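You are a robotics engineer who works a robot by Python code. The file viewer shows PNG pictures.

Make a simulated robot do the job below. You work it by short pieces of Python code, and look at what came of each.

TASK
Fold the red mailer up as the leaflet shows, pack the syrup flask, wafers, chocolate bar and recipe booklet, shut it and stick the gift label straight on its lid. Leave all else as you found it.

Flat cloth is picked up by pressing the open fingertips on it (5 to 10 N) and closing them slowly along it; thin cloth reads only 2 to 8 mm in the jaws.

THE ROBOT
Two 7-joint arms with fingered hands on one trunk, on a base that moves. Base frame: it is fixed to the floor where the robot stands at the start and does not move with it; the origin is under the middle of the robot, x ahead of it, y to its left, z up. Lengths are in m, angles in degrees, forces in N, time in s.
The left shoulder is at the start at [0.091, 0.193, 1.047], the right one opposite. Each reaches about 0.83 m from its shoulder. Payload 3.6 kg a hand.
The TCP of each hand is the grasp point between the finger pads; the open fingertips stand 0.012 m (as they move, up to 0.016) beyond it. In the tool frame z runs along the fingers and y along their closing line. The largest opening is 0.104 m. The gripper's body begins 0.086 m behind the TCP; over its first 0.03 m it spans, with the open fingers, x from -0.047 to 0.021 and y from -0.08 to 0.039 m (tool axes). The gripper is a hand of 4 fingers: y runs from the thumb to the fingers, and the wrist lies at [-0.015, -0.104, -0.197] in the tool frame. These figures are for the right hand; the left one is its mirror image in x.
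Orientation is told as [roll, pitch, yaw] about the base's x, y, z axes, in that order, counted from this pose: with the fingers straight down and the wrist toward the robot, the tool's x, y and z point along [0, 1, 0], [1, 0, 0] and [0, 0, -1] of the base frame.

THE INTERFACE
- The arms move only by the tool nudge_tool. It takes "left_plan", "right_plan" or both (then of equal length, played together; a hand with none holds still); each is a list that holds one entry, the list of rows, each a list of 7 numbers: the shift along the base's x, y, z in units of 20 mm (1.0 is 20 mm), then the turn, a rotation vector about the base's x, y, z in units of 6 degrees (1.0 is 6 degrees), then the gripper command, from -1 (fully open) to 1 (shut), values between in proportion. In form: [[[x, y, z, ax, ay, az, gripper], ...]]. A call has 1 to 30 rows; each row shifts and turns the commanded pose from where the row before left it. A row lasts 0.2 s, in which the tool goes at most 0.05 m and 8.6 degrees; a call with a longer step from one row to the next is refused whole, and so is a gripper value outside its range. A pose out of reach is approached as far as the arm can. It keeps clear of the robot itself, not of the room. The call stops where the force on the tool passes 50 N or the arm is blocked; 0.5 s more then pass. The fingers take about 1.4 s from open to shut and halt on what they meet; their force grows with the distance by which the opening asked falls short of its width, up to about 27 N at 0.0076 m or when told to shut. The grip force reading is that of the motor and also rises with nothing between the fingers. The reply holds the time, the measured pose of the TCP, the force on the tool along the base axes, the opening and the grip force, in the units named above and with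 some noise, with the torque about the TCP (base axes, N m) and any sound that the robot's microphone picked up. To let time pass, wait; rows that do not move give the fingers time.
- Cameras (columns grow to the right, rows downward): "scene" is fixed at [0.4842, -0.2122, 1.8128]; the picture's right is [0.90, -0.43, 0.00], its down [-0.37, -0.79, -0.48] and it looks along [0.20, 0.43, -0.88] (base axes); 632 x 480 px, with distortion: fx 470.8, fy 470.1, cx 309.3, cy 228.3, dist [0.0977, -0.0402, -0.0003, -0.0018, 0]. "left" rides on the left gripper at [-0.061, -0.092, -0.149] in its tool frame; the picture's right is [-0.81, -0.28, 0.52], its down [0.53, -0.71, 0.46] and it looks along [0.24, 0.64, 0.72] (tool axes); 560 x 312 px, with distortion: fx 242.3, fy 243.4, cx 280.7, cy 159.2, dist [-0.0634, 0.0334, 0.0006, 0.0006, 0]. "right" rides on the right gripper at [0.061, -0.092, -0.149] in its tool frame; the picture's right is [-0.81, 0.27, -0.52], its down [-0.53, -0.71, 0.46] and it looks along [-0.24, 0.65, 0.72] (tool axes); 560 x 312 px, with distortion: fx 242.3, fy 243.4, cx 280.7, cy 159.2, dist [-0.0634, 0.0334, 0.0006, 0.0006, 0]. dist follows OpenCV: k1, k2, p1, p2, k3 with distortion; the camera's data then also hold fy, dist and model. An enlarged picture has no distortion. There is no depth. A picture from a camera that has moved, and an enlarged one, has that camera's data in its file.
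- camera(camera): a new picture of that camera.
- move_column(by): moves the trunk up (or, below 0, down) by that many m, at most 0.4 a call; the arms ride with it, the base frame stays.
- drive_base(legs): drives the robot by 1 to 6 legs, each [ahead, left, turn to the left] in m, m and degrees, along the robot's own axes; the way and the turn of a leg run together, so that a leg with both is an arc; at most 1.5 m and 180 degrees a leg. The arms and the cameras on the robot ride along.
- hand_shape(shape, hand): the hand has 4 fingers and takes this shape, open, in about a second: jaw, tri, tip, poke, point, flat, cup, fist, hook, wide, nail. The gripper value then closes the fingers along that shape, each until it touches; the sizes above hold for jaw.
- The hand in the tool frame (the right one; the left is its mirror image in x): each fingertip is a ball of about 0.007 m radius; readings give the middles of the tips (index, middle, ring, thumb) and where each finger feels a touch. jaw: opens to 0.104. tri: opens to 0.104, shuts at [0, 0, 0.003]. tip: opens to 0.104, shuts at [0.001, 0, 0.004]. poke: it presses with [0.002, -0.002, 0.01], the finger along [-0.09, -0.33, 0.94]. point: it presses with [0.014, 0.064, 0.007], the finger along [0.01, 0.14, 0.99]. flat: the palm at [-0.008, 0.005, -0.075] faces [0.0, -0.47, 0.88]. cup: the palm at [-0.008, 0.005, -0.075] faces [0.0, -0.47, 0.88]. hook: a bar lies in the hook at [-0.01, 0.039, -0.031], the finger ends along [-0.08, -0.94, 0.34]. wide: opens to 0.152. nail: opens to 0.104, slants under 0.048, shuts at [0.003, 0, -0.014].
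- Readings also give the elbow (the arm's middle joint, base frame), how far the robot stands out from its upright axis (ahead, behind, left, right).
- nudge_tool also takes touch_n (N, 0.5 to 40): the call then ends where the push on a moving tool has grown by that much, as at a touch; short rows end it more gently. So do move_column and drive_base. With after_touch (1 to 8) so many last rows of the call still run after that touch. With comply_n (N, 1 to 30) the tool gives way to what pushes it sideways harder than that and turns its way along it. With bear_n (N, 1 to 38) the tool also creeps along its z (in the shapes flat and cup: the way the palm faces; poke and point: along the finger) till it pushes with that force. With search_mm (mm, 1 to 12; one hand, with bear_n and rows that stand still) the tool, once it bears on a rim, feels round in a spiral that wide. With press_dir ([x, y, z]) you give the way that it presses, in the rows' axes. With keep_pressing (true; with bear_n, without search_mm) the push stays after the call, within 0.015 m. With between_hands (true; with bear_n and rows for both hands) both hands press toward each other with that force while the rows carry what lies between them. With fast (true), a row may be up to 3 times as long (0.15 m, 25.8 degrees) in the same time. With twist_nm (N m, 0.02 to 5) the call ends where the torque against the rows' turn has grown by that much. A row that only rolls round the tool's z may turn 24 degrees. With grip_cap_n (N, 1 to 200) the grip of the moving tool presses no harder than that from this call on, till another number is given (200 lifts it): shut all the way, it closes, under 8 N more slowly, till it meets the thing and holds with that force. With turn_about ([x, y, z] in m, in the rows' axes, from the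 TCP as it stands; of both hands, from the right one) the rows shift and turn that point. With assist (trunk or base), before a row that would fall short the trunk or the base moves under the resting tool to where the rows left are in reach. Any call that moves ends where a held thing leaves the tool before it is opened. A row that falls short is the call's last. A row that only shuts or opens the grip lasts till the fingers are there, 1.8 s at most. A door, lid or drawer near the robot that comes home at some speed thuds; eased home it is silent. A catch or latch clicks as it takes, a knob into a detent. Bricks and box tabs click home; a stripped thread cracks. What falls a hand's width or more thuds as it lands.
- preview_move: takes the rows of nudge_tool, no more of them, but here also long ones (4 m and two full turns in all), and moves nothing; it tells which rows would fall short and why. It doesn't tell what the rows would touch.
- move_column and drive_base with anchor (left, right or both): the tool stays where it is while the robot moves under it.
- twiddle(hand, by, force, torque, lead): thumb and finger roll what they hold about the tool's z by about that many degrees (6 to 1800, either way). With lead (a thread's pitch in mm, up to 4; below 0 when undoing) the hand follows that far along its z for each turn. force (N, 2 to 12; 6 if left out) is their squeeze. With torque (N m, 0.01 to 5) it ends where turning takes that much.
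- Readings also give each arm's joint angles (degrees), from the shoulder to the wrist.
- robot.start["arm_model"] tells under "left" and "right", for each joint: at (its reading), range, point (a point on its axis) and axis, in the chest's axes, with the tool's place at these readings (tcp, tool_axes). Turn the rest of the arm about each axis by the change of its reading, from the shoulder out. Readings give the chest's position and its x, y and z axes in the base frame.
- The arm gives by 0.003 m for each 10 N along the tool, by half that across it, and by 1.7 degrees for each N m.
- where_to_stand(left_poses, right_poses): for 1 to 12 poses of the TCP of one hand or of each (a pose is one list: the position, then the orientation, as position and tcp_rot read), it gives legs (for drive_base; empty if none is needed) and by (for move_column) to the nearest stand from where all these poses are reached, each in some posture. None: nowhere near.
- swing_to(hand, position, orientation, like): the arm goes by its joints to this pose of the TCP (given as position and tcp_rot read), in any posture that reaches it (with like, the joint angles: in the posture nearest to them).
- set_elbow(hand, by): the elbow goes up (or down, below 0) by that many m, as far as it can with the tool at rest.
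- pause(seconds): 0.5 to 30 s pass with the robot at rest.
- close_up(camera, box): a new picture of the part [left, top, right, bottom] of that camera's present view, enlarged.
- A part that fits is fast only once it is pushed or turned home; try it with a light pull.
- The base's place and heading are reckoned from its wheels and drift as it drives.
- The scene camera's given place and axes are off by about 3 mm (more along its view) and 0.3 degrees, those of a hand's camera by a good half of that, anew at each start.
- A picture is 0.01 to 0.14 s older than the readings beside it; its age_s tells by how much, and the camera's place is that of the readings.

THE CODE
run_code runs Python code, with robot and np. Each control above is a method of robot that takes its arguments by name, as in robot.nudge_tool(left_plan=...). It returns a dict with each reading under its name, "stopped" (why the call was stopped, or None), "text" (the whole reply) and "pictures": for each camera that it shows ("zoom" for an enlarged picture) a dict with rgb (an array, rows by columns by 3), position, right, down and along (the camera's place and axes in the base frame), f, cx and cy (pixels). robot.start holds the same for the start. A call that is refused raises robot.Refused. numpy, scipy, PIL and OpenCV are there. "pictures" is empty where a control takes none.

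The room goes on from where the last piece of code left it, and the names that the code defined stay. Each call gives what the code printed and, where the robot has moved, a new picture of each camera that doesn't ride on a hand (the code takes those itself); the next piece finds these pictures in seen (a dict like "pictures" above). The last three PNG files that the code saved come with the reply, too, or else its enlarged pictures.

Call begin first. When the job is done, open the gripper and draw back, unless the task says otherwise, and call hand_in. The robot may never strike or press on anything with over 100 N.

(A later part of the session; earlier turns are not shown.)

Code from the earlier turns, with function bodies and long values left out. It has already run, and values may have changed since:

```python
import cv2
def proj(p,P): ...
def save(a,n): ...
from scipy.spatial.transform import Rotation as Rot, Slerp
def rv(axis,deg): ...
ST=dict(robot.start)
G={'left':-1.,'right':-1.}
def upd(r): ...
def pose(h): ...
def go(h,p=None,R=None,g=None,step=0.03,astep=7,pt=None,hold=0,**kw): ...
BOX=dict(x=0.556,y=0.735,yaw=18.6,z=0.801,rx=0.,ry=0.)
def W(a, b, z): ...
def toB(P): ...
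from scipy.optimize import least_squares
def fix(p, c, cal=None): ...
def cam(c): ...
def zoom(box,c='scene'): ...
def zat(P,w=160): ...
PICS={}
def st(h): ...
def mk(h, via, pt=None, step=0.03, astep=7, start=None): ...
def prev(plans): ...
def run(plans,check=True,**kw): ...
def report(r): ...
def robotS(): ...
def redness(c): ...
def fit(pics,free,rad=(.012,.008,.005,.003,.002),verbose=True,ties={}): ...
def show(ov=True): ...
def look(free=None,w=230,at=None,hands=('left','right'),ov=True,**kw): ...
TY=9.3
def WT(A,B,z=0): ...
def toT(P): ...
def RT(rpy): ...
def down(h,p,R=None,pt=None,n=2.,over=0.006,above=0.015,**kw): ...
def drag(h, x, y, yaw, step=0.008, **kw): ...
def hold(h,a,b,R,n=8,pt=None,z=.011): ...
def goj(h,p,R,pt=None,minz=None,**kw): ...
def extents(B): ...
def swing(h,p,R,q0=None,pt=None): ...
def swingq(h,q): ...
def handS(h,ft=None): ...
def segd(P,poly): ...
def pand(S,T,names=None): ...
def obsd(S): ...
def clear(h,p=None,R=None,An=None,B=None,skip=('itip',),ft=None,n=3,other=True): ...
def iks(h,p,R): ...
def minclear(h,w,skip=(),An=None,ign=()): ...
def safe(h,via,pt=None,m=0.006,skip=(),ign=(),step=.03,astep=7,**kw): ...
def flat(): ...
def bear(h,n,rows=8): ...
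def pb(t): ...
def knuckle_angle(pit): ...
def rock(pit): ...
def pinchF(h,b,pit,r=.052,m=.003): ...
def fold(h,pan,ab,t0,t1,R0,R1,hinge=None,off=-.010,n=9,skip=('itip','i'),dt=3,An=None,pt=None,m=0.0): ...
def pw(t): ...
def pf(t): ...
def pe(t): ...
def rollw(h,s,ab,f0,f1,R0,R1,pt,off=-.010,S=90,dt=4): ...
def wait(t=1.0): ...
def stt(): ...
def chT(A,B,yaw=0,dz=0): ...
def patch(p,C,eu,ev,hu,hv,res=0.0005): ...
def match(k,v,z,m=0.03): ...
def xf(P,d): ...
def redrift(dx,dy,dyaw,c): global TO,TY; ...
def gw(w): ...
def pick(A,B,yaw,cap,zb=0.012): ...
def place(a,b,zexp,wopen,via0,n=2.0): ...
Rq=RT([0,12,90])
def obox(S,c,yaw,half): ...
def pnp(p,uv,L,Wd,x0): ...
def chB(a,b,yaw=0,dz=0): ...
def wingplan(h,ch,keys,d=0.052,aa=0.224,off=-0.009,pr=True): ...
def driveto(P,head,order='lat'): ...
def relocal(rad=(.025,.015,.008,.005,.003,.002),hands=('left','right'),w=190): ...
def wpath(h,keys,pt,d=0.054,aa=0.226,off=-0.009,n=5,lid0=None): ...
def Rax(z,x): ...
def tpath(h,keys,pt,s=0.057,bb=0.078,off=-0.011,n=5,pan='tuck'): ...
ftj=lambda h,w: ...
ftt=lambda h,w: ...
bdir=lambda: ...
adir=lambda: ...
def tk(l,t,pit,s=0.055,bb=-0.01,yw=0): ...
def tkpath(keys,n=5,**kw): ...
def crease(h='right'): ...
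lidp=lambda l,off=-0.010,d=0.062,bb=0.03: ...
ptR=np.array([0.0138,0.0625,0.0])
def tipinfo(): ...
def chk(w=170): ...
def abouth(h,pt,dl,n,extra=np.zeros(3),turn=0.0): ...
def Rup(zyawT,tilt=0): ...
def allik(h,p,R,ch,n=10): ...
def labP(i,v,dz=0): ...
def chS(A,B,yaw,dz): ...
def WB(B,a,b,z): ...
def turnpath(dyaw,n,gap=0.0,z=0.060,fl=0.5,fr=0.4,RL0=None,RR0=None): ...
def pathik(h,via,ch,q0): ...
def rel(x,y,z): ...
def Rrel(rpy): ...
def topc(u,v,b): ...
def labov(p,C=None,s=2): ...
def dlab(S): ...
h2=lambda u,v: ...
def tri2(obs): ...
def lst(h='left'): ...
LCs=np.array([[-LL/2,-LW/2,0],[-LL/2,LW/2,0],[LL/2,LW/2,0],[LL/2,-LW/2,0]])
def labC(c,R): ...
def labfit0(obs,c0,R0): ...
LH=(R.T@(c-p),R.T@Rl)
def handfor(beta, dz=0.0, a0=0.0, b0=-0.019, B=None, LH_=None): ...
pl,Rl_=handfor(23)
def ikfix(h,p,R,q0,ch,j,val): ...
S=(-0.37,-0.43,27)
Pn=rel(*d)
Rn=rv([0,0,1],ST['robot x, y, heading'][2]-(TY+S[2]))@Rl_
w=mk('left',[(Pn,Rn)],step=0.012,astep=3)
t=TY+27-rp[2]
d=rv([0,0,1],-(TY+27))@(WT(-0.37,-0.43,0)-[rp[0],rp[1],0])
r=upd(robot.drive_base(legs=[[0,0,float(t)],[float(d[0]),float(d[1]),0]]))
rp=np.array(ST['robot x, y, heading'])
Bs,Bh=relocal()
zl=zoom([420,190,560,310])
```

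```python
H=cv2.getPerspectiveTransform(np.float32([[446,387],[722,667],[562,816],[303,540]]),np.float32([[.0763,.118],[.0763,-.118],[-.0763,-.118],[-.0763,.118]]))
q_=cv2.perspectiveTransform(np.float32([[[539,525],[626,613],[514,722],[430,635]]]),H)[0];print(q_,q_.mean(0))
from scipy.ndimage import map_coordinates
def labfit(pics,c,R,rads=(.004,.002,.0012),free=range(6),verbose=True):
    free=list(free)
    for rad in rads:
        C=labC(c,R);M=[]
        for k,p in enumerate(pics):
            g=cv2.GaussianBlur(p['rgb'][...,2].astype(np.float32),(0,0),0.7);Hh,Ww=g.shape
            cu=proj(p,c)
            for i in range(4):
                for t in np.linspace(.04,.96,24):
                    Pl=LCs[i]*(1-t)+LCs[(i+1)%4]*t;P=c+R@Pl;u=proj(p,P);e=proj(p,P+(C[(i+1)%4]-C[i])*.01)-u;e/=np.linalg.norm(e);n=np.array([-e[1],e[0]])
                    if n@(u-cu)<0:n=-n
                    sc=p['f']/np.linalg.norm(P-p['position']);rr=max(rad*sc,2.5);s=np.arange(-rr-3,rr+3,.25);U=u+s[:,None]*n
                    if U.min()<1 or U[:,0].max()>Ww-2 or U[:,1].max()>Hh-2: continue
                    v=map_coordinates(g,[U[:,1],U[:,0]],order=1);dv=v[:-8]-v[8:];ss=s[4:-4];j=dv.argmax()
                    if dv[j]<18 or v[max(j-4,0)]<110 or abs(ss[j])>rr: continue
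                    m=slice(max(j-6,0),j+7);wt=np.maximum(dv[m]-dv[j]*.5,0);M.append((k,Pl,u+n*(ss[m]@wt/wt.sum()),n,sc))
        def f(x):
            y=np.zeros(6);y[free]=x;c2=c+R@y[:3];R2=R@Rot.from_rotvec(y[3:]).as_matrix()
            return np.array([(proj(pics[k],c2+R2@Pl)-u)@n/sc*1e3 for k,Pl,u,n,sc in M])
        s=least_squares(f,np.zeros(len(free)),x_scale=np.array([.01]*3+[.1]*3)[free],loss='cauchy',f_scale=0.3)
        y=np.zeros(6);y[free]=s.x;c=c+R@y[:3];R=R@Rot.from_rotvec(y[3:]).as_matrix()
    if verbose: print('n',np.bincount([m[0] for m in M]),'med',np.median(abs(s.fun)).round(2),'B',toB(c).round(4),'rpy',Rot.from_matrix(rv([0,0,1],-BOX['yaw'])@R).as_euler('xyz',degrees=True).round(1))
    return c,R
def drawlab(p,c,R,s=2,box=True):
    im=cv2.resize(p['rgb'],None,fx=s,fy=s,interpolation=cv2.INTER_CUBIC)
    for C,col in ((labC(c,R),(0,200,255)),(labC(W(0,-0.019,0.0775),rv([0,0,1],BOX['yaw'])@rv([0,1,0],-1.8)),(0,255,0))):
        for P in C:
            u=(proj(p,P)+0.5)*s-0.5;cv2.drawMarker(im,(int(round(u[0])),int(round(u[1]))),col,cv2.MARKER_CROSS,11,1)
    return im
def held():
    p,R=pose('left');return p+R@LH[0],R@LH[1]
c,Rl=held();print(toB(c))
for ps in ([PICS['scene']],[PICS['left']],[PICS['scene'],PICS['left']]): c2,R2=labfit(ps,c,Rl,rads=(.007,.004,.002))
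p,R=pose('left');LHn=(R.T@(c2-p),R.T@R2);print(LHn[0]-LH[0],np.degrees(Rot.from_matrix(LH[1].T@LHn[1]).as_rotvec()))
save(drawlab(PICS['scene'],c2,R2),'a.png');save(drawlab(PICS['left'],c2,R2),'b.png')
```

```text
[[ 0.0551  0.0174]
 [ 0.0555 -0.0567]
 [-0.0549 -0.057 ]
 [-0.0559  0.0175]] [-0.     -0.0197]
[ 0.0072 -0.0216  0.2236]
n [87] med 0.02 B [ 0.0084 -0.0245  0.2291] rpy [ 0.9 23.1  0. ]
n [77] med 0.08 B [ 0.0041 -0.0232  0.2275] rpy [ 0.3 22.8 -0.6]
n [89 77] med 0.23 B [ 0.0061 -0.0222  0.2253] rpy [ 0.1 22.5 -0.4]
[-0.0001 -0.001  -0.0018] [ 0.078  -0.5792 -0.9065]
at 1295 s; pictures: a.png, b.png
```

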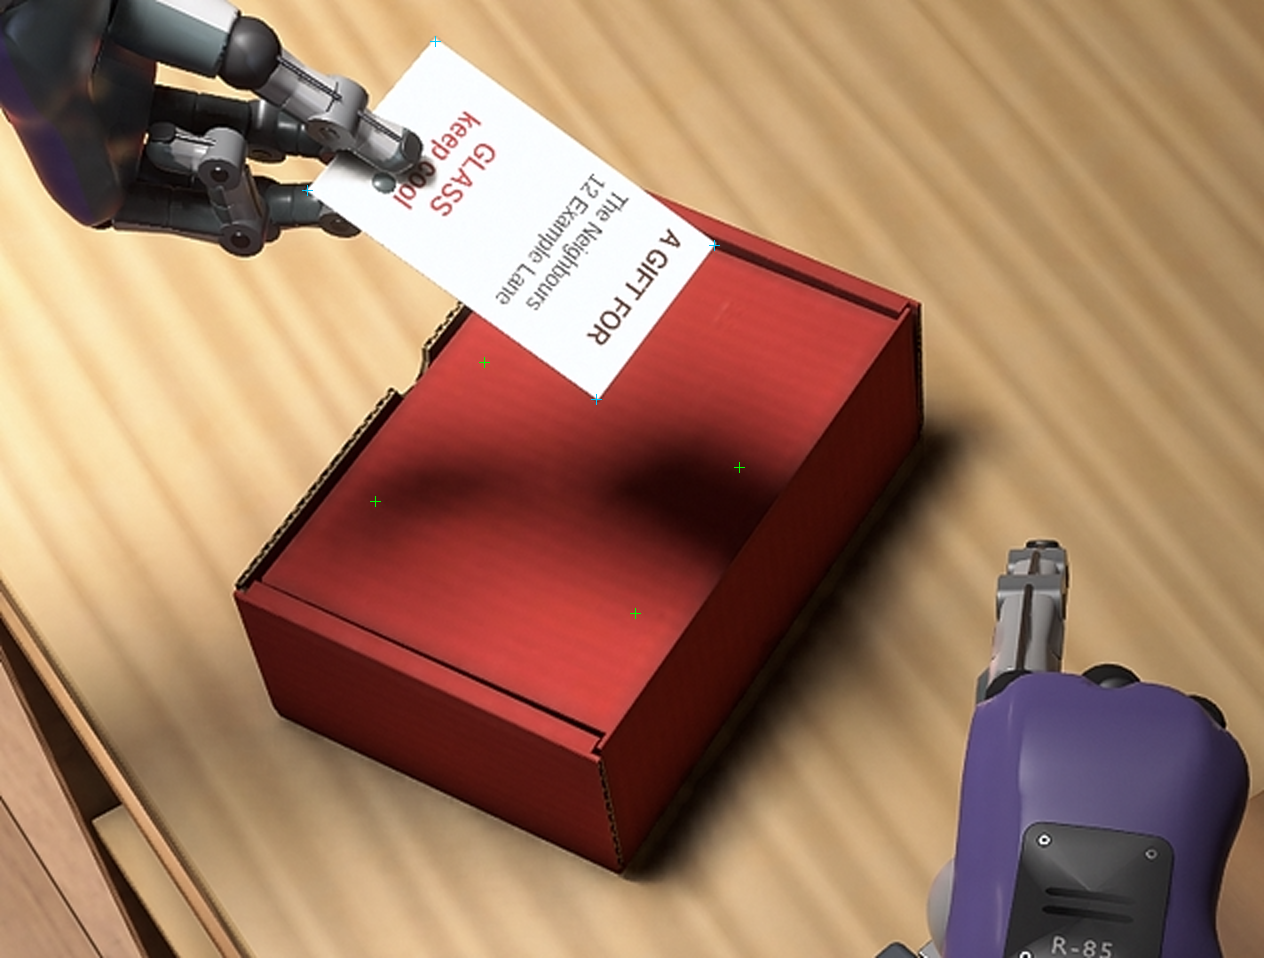

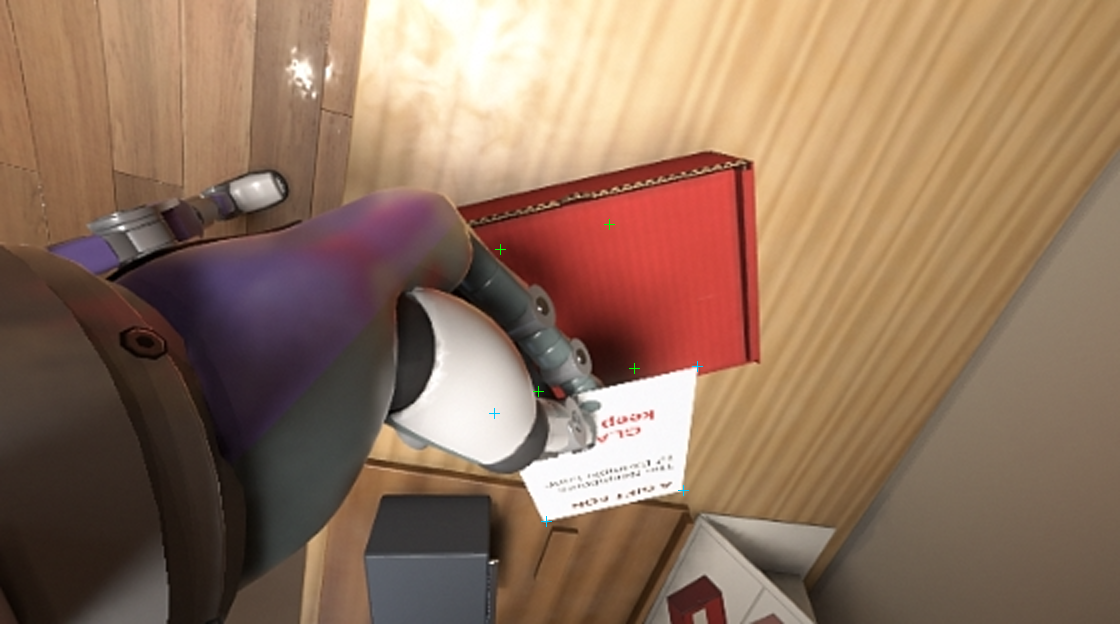

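```python
LH=LHn
BT=-0.0195
p_,R_=handfor(24,dz=0.012,b0=BT)
safe('left',[(p_,R_)],m=0.008,step=0.012,touch_n=3);wait(0.5);lst()
look(['x','y','yaw'],w=170,at=W(0,0,0.08),rad=(.005,.003,.002))
Lz6=zoom([180,100,440,290],'left')
c,Rl=held();print(toB(c))
for ps in ([PICS['scene']],[Lz6],[PICS['scene'],Lz6],[PICS['scene'],Lz6,PICS['right']]): 
    c2,R2=labfit(ps,c,Rl);print(np.array([toB(x) for x in labC(c2,R2)[2:]]).round(4).tolist())
```

```text
T [ 0.1621 -0.0917  0.1318] w 0.0 gf 7.3 F_T [-0.01  0.51 -0.3 ] tips [[-0.0089, 0.0028, 0.0039], [0.0087, 0.0049, 0.0042], [0.0249, -0.0029, -0.0667], [0.0006, -0.0075, 0.0019]] touch [[-0.0083, -0.0017, 0.0032], [0.01, 0.0005, 0.0034], None, [0.0, -0.0016, 0.0035]]
fit {'x': 663.9, 'y': 542.1, 'yaw': -51.8} med 0.52
[ 0.0059 -0.017   0.1116]
n [87] med 0.02 B [ 0.0077 -0.0221  0.1178] rpy [ 0.7 24.7  0.5]
[[0.0591, 0.016, 0.0945], [0.0593, -0.0594, 0.0936]]
n [76] med 0.03 B [ 0.0028 -0.0183  0.1151] rpy [-0.  24.6  0.1]
[[0.0542, 0.0196, 0.0915], [0.0544, -0.0558, 0.0915]]
n [87 74] med 0.19 B [ 0.0051 -0.0187  0.1124] rpy [ 0.9 24.1  0.2]
[[0.0569, 0.0192, 0.0898], [0.0567, -0.0562, 0.0887]]
n [87 64 88] med 0.3 B [ 0.0055 -0.0192  0.1131] rpy [ 1.7 25.3  0.7]
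[[0.0567, 0.0192, 0.0899], [0.0567, -0.0562, 0.0879]]
at 1301 s; pictures: scene, a.png, b.png
```

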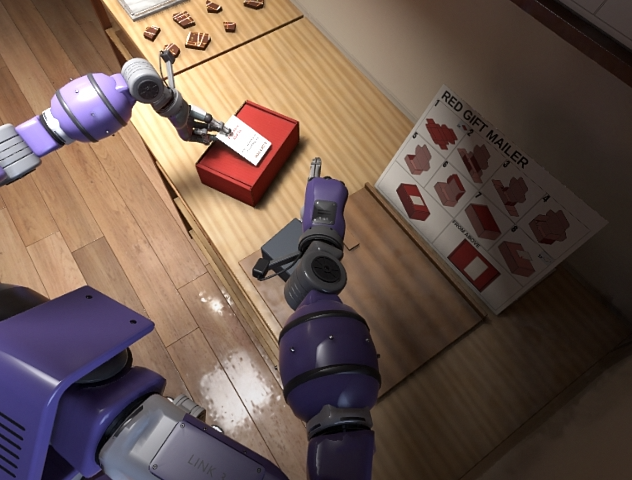

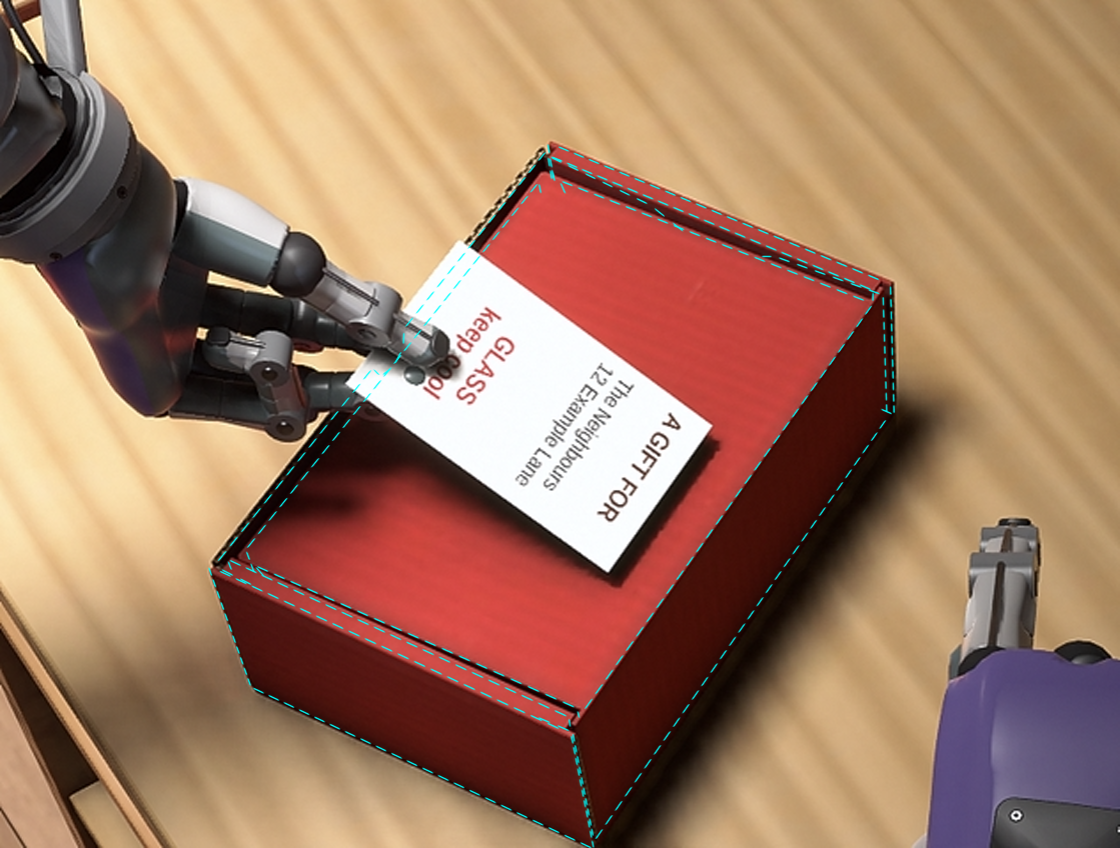

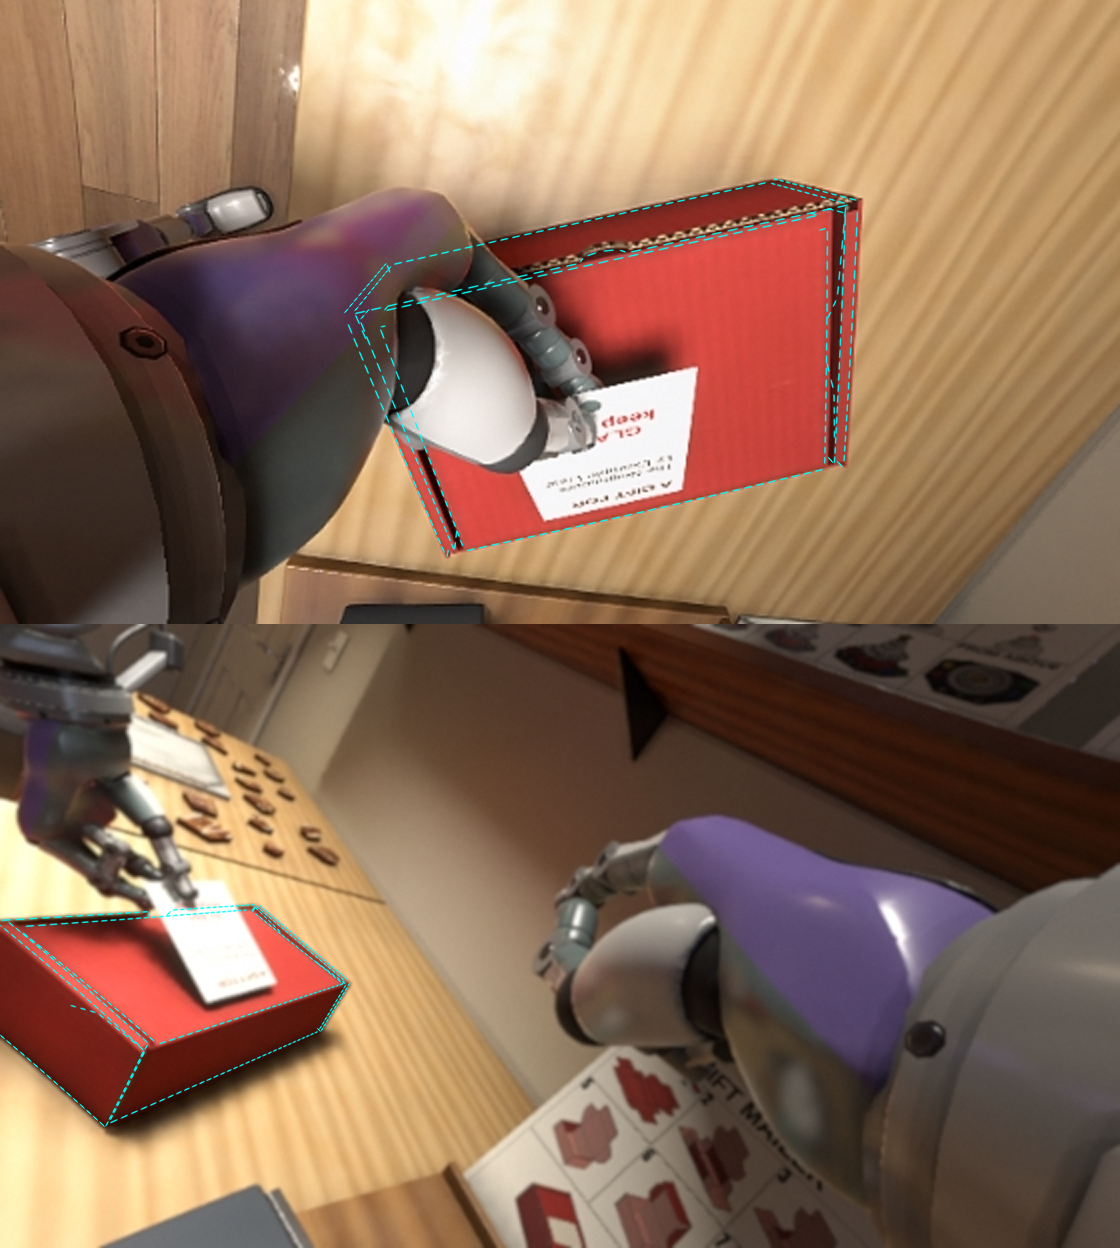

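```python
c2,R2=labfit([PICS['scene'],Lz6],c,Rl);p,R=pose('left');LH=(R.T@(c2-p),R.T@R2)
p_,R_=handfor(24,dz=0.0003,b0=BT);print(toB(p),toB(p_),np.degrees(Rot.from_matrix(R_@R.T).as_rotvec()),clear('left',p_,R_,skip=()))
go('left',p_,R_,step=0.002,touch_n=2);wait(0.5);lst()
Zs=zat(W(0,0,0.08),150);Lz7=zoom([180,100,440,290],'left')
c,Rl=held();c2,R2=labfit([Zs,Lz7],c,Rl);print(np.array([toB(x) for x in labC(c2,R2)[2:]]).round(4).tolist())
save(drawlab(Zs,c2,R2),'a.png')
RR=RT([0,-10,65]);pr=W(0.050,BT,0.091)
print(clear('right',pr-RR@ptR,RR,n=4),iks('right',pr-RR@ptR,RR))
```

```text
n [87 74] med 0.19 B [ 0.0051 -0.0187  0.1124] rpy [ 0.9 24.1  0.2]
[-0.0358 -0.0299  0.1318] [-0.036  -0.0304  0.1213] [-0.6296  0.5938  0.1627] F/m:9 lid/m:12 tuck/m:12
T [ 0.1607 -0.0935  0.123 ] w 0.0 gf 7.4 F_T [ 0.52 -0.5   0.2 ] tips [[-0.0084, 0.0046, 0.0038], [0.0087, 0.0049, 0.0042], [0.0249, -0.0029, -0.0667], [0.0006, -0.0075, 0.0019]] touch [[-0.0084, -0.0012, 0.0045], [0.0094, -0.0006, 0.0039], None, [0.0003, -0.0006, 0.0042]]
n [89 64] med 0.11 B [ 0.0061 -0.0207  0.1038] rpy [-0.2 24.   0.2]
[[0.0576, 0.0172, 0.0806], [0.0581, -0.0581, 0.0809]]
B/m:23 lid/m:23 WR/th:40 TR/th:41 ([72, 32, -68, 78, 57, -37, 5], 0)
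at 1303 s; pictures: scene, a.png
```

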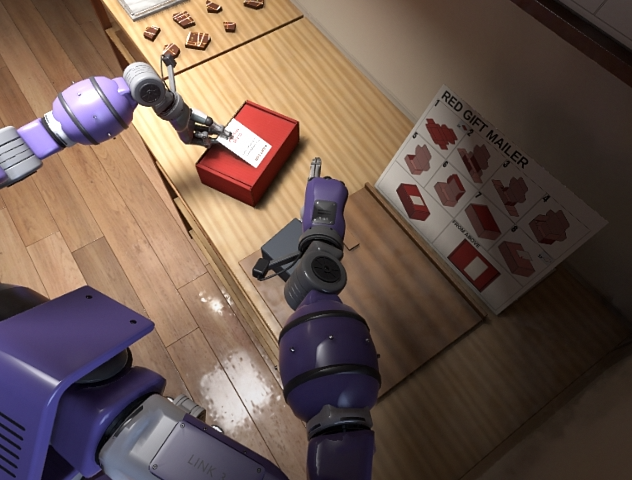

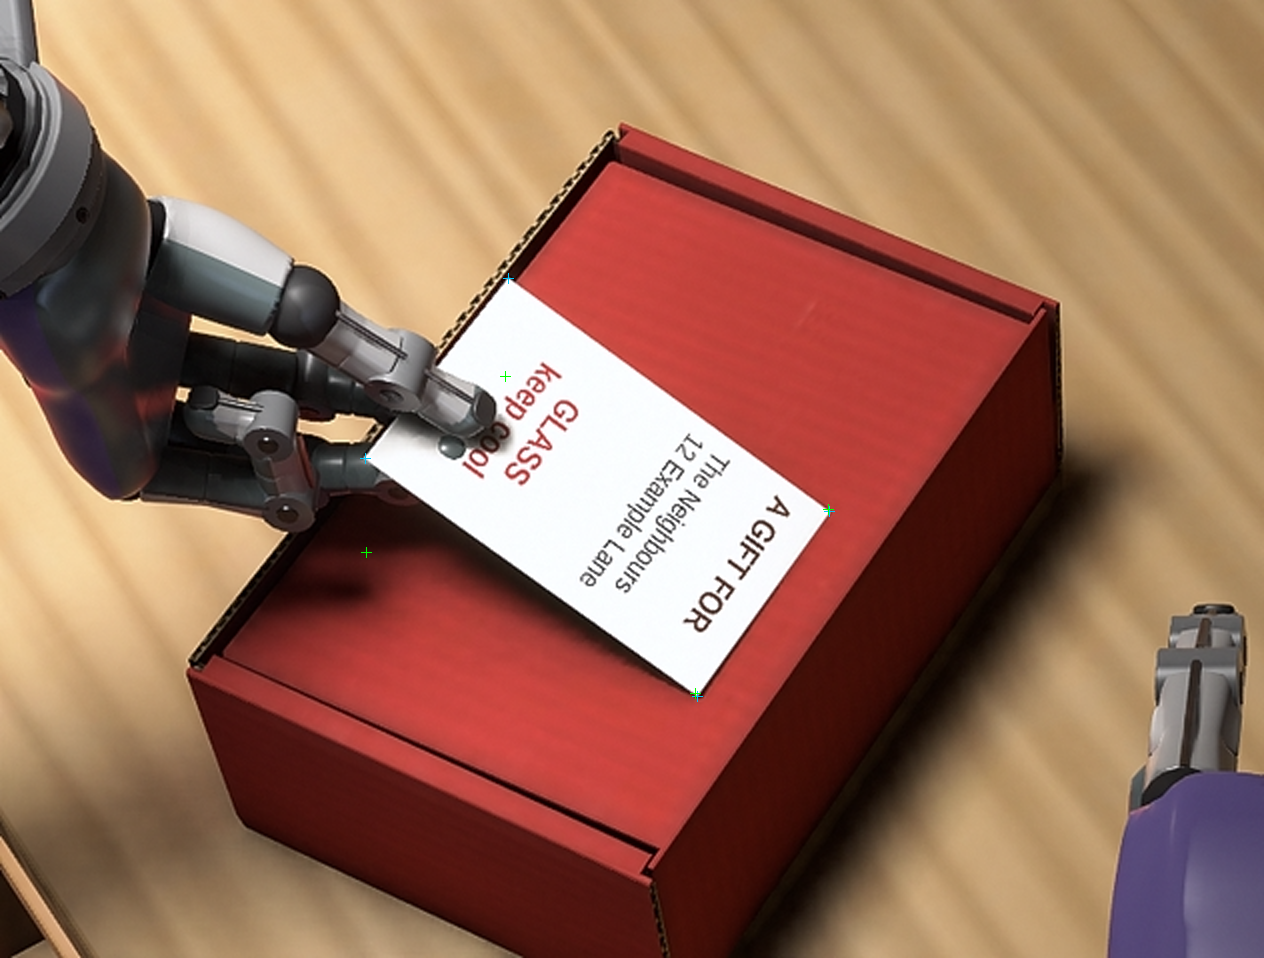

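```python
go('left',p_-0.0008*adir()+0.0006*bdir()-[0,0,0.0022],R_,step=0.001,touch_n=2);lst()
RR=RT([0,-6,65])
safe('right',[(pr+[0,0,0.10],RR),(pr+[0,0,0.012],RR)],pt=ptR,m=0.008,step=0.02,touch_n=3)
st('right')
look(w=170,at=W(0,0,0.08),ov=False)
Lz8=zoom([180,100,440,290],'left');c,Rl=held();c2,R2=labfit([Lz8],c,Rl);print(np.array([toB(x) for x in labC(c2,R2)[2:]]).round(4).tolist())
```

```text
T [ 0.1605 -0.0886  0.1171] w 0.0 gf 6.9 F_T [ 0.67 -0.23 -0.1 ] tips [[-0.0084, 0.0046, 0.0038], [0.0087, 0.0049, 0.0042], [0.0249, -0.0029, -0.0667], [0.0006, -0.0075, 0.0019]] touch [[-0.0084, -0.0007, 0.0032], [0.0093, 0.0004, 0.0029], None, [-0.0007, -0.0012, 0.0033]]
R tip [ 0.0498 -0.0206  0.1041] rB [ -0.  -6. 128.] F_B [ 0.88 -0.82  0.5 ] q [ 74.  31. -66.  78.  58. -45.   4.] touch None
n [62] med 0.06 B [-0.0039 -0.0194  0.1061] rpy [-1.4 24.3  0.8]
[[0.0468, 0.019, 0.0819], [0.0487, -0.0563, 0.0836]]
at 1319 s; pictures: scene, a.png, b.png
```

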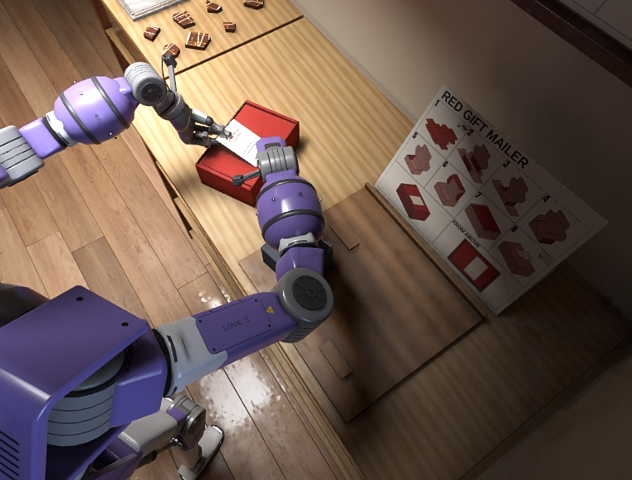

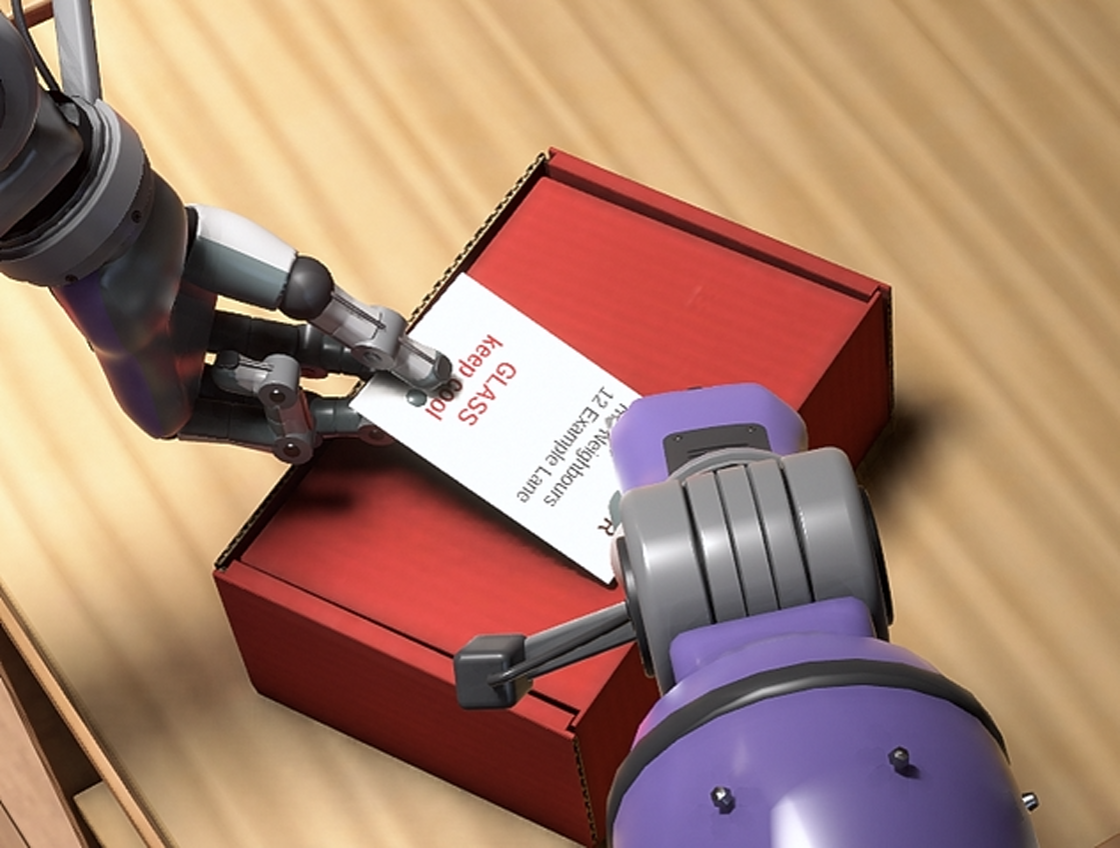

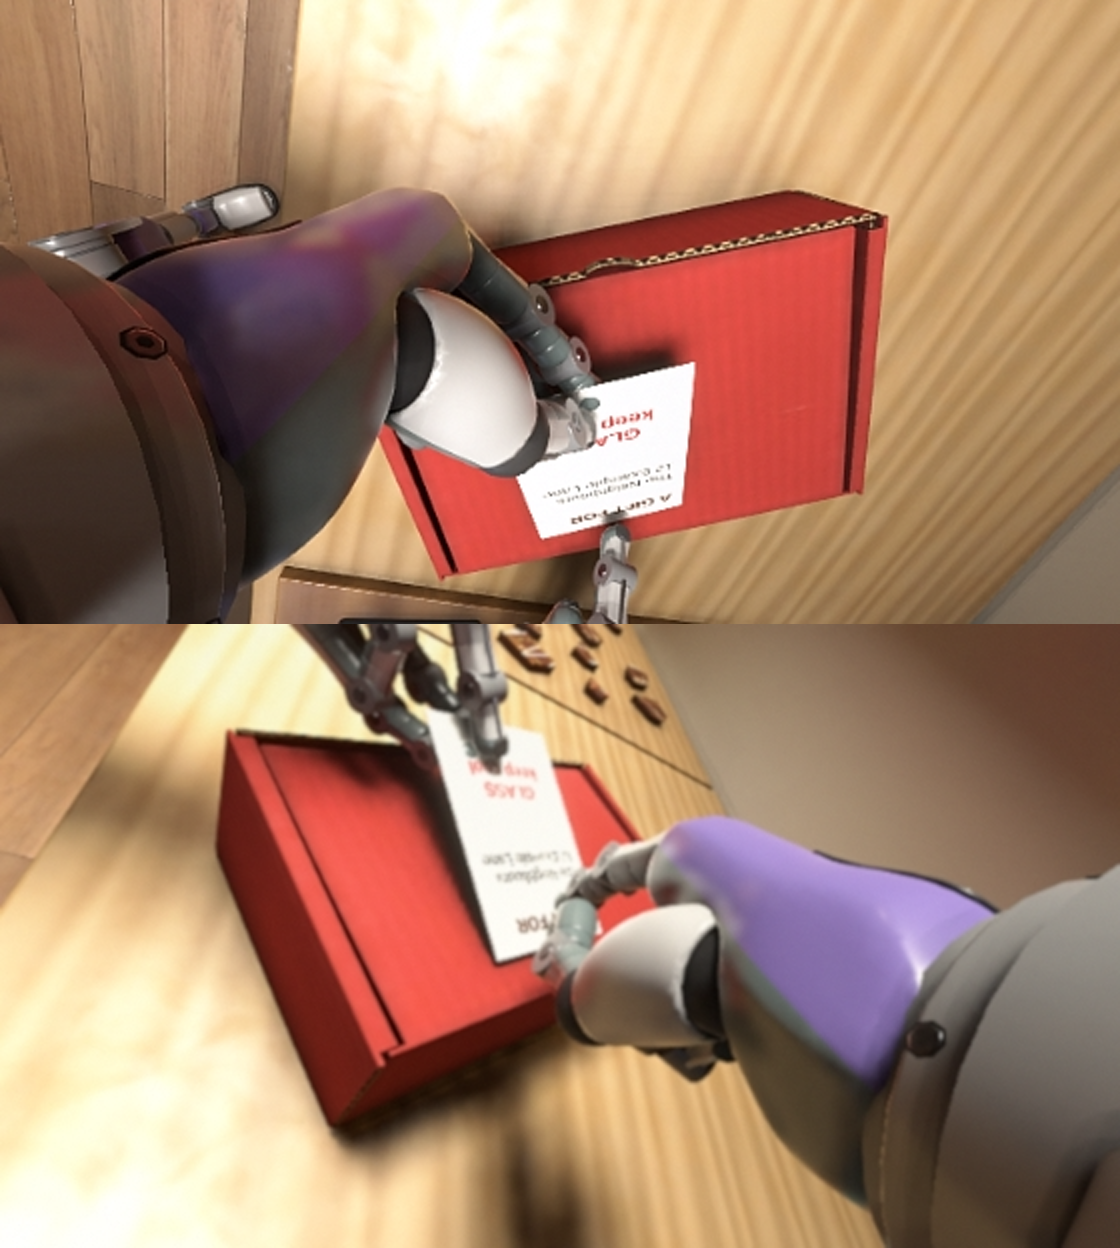

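```python
fit(list(PICS.values()),['x','y','yaw'],rad=(.004,.002))
for ps in ([PICS['scene'],Lz8],[PICS['scene'],Lz8,PICS['right']]):
    c3,R3=labfit(ps,c2+0.004*adir()-[0,0,.003],R2);print(np.array([toB(x) for x in labC(c3,R3)]).round(4).tolist())
save(drawlab(PICS['scene'],c3,R3),'a.png');save(drawlab(Lz8,c3,R3),'b.png')
print(clear('left',skip=()),toB(pose('left')[0]))
```

```text
fit {'x': 664.1, 'y': 541.2, 'yaw': -51.6} med 0.47
n [51 58] med 0.18 B [-0.0036 -0.0185  0.1046] rpy [-1.5 24.1  1.1]
[[-0.0542, -0.0571, 0.1287], [-0.0564, 0.0182, 0.1269], [0.047, 0.0201, 0.0805], [0.0492, -0.0552, 0.0824]]
n [50 60 46] med 0.2 B [-0.0033 -0.0184  0.1043] rpy [-1.3 23.9  1.4]
[[-0.0538, -0.0574, 0.1281], [-0.0563, 0.018, 0.1266], [0.0472, 0.0205, 0.0806], [0.0498, -0.0548, 0.0821]]
F/m:2 lid/m:7 tuck/m:7 [-0.0405 -0.0293  0.1171]
at 1319 s; pictures: a.png, b.png
```

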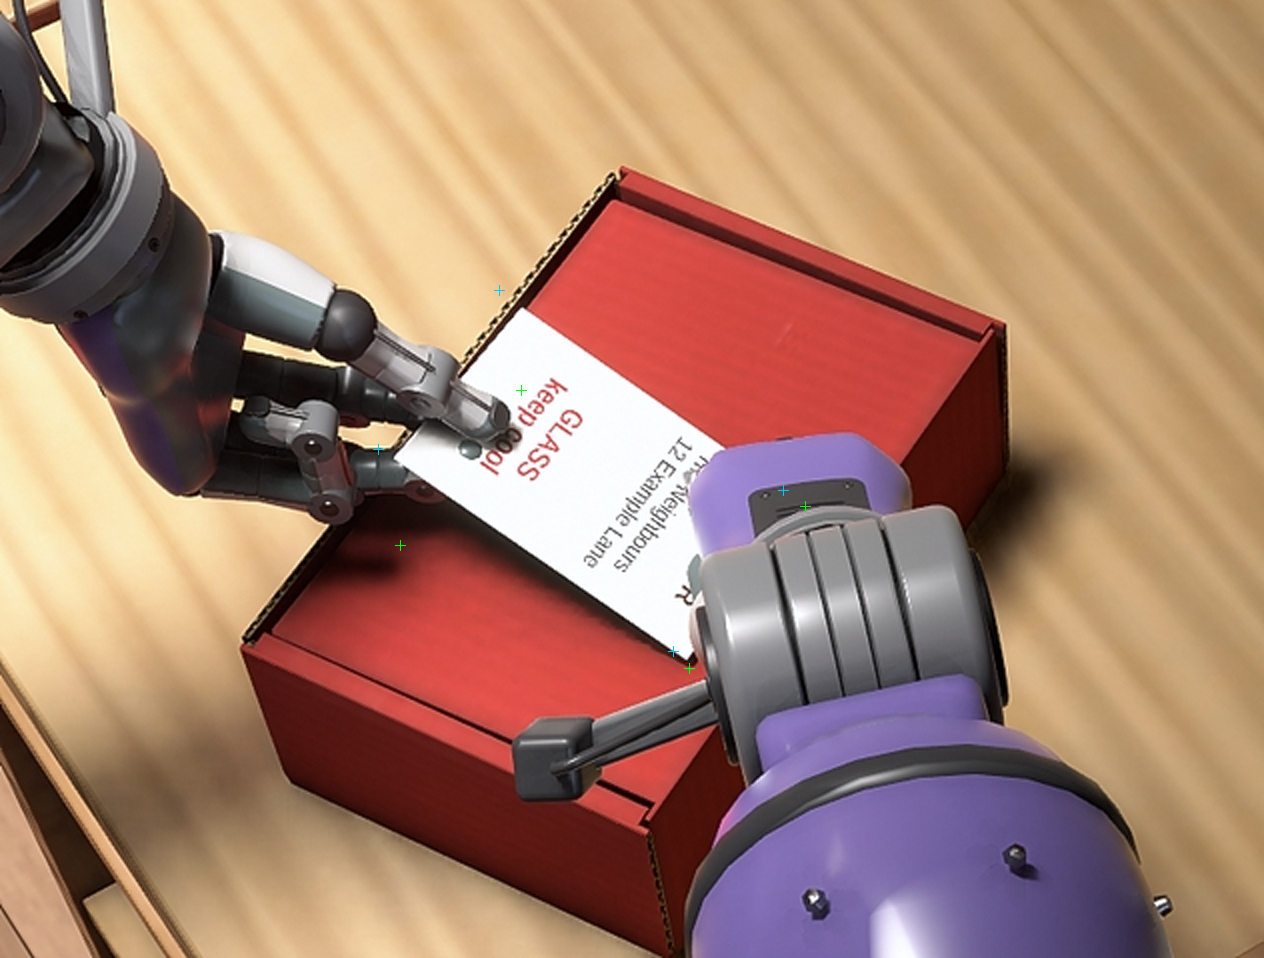

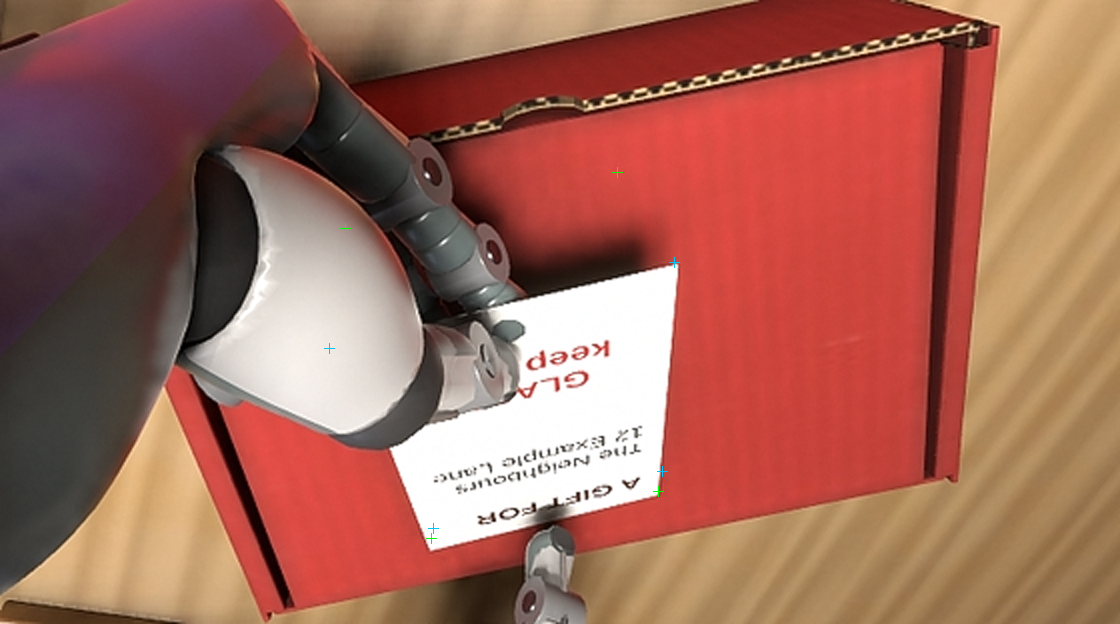

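```python
Zs=PICS['scene']
obs=[(Lz8,1,h2(678,264),1),(Lz8,2,h2(659,495),1),(Lz8,3,h2(430,550),1),(Zs,0,h2(395,457),.7),(Zs,1,h2(526,308),.7),(Zs,3,h2(687,659),.7)]
c3,R3=labfit0(obs,c3,R3)
c3,R3=labfit([Zs,Lz8],c3,R3,rads=(.002,.0012));print(np.array([toB(x) for x in labC(c3,R3)]).round(4).tolist())
c4,R4=labfit([Zs,Lz8,PICS['right']],c3,R3,rads=(.002,.0012));print(np.array([toB(x) for x in labC(c4,R4)]).round(4).tolist())
```

```text
res mm [ 0.3  0.  -0.3  0.1  0.3 -0.   0.2  0.1 -0.4  0.2 -0.1 -0. ]
n [64 73] med 0.11 B [ 0.0025 -0.0183  0.1017] rpy [-2.8 19.2 -1.5]
[[-0.0513, -0.0546, 0.1221], [-0.0506, 0.0208, 0.1186], [0.0563, 0.018, 0.0813], [0.0556, -0.0573, 0.0847]]
n [64 73 70] med 0.14 B [ 0.0025 -0.0183  0.1016] rpy [-2.4 19.1 -1.6]
[[-0.0515, -0.0545, 0.1217], [-0.0505, 0.0208, 0.1187], [0.0565, 0.0179, 0.0815], [0.0555, -0.0574, 0.0846]]
at 1319 s; pictures: none, as the robot has not moved
```

```python
def nud(h,d,n=2,rot=(0,0,0),g=None,hold=2,**kw):
    g=G[h] if g is None else g
    rows=[[float(x) for x in np.r_[np.array(d)/0.02/n,np.array(rot)/6/n,g]]]*n+[[0,0,0,0,0,0,g]]*hold
    r=upd(robot.nudge_tool(**{h+'_plan':[rows]},**kw));G[h]=g;report(r);return r
wait(0.5);print(toB(pose('left')[0]))
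nud('left',0.002*adir()+[0,0,0.004],n=4);print(toB(pose('left')[0]))
go('right',W(0.049,BT,0.085),RR,pt=ptR,step=0.002,touch_n=1.3);wait(0.5);st('right');lst()
def meas(c,R,w=150,rads=(.004,.002,.0012),right=True):
    global Zs,Lq,Rq
    Zs=zat(W(0,0,0.08),w);Lq=zoom([180,100,440,290],'left');Rq=cam('right')
    c,R=labfit([Zs,Lq]+([Rq] if right else []),c,R,rads=rads);print(np.array([toB(x) for x in labC(c,R)]).round(4).tolist())
    save(drawlab(Zs,c,R),'a.png');save(np.vstack([drawlab(Lq,c,R),drawlab(Rq,c,R)]),'b.png');return c,R
c,Rl=held();c3,R3=meas(c,Rl)
```

```text
[-0.0405 -0.0293  0.1172]
[-0.0383 -0.029   0.121 ]
STOPPED: stopped in row 7 (right hand): the force on the tool changed by as much as was asked; the commanded 
R tip [ 0.0494 -0.0194  0.0921] rB [  0.  -6. 127.] F_B [-0.08  0.06  0.  ] q [ 74.  31. -68.  77.  58. -43.   4.] touch None
T [ 0.1616 -0.0901  0.121 ] w 0.0 gf 7.7 F_T [-0.29 -0.46 -0.8 ] tips [[-0.0094, 0.0032, 0.0043], [0.009, 0.0057, 0.0035], [0.0249, -0.0029, -0.0667], [0.0006, -0.0075, 0.0019]] touch [[-0.0086, -0.0022, 0.004], [0.0099, 0.0001, 0.0038], None, [0.0003, -0.0002, 0.0024]]
n [65 50 76] med 0.23 B [ 0.0055 -0.018   0.1041] rpy [ 1.3 26.3  1.5]
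[[-0.0446, -0.057, 0.1285], [-0.0459, 0.0184, 0.13], [0.0556, 0.0211, 0.0797], [0.0569, -0.0543, 0.0782]]
at 1324 s; pictures: scene, a.png, b.png
```

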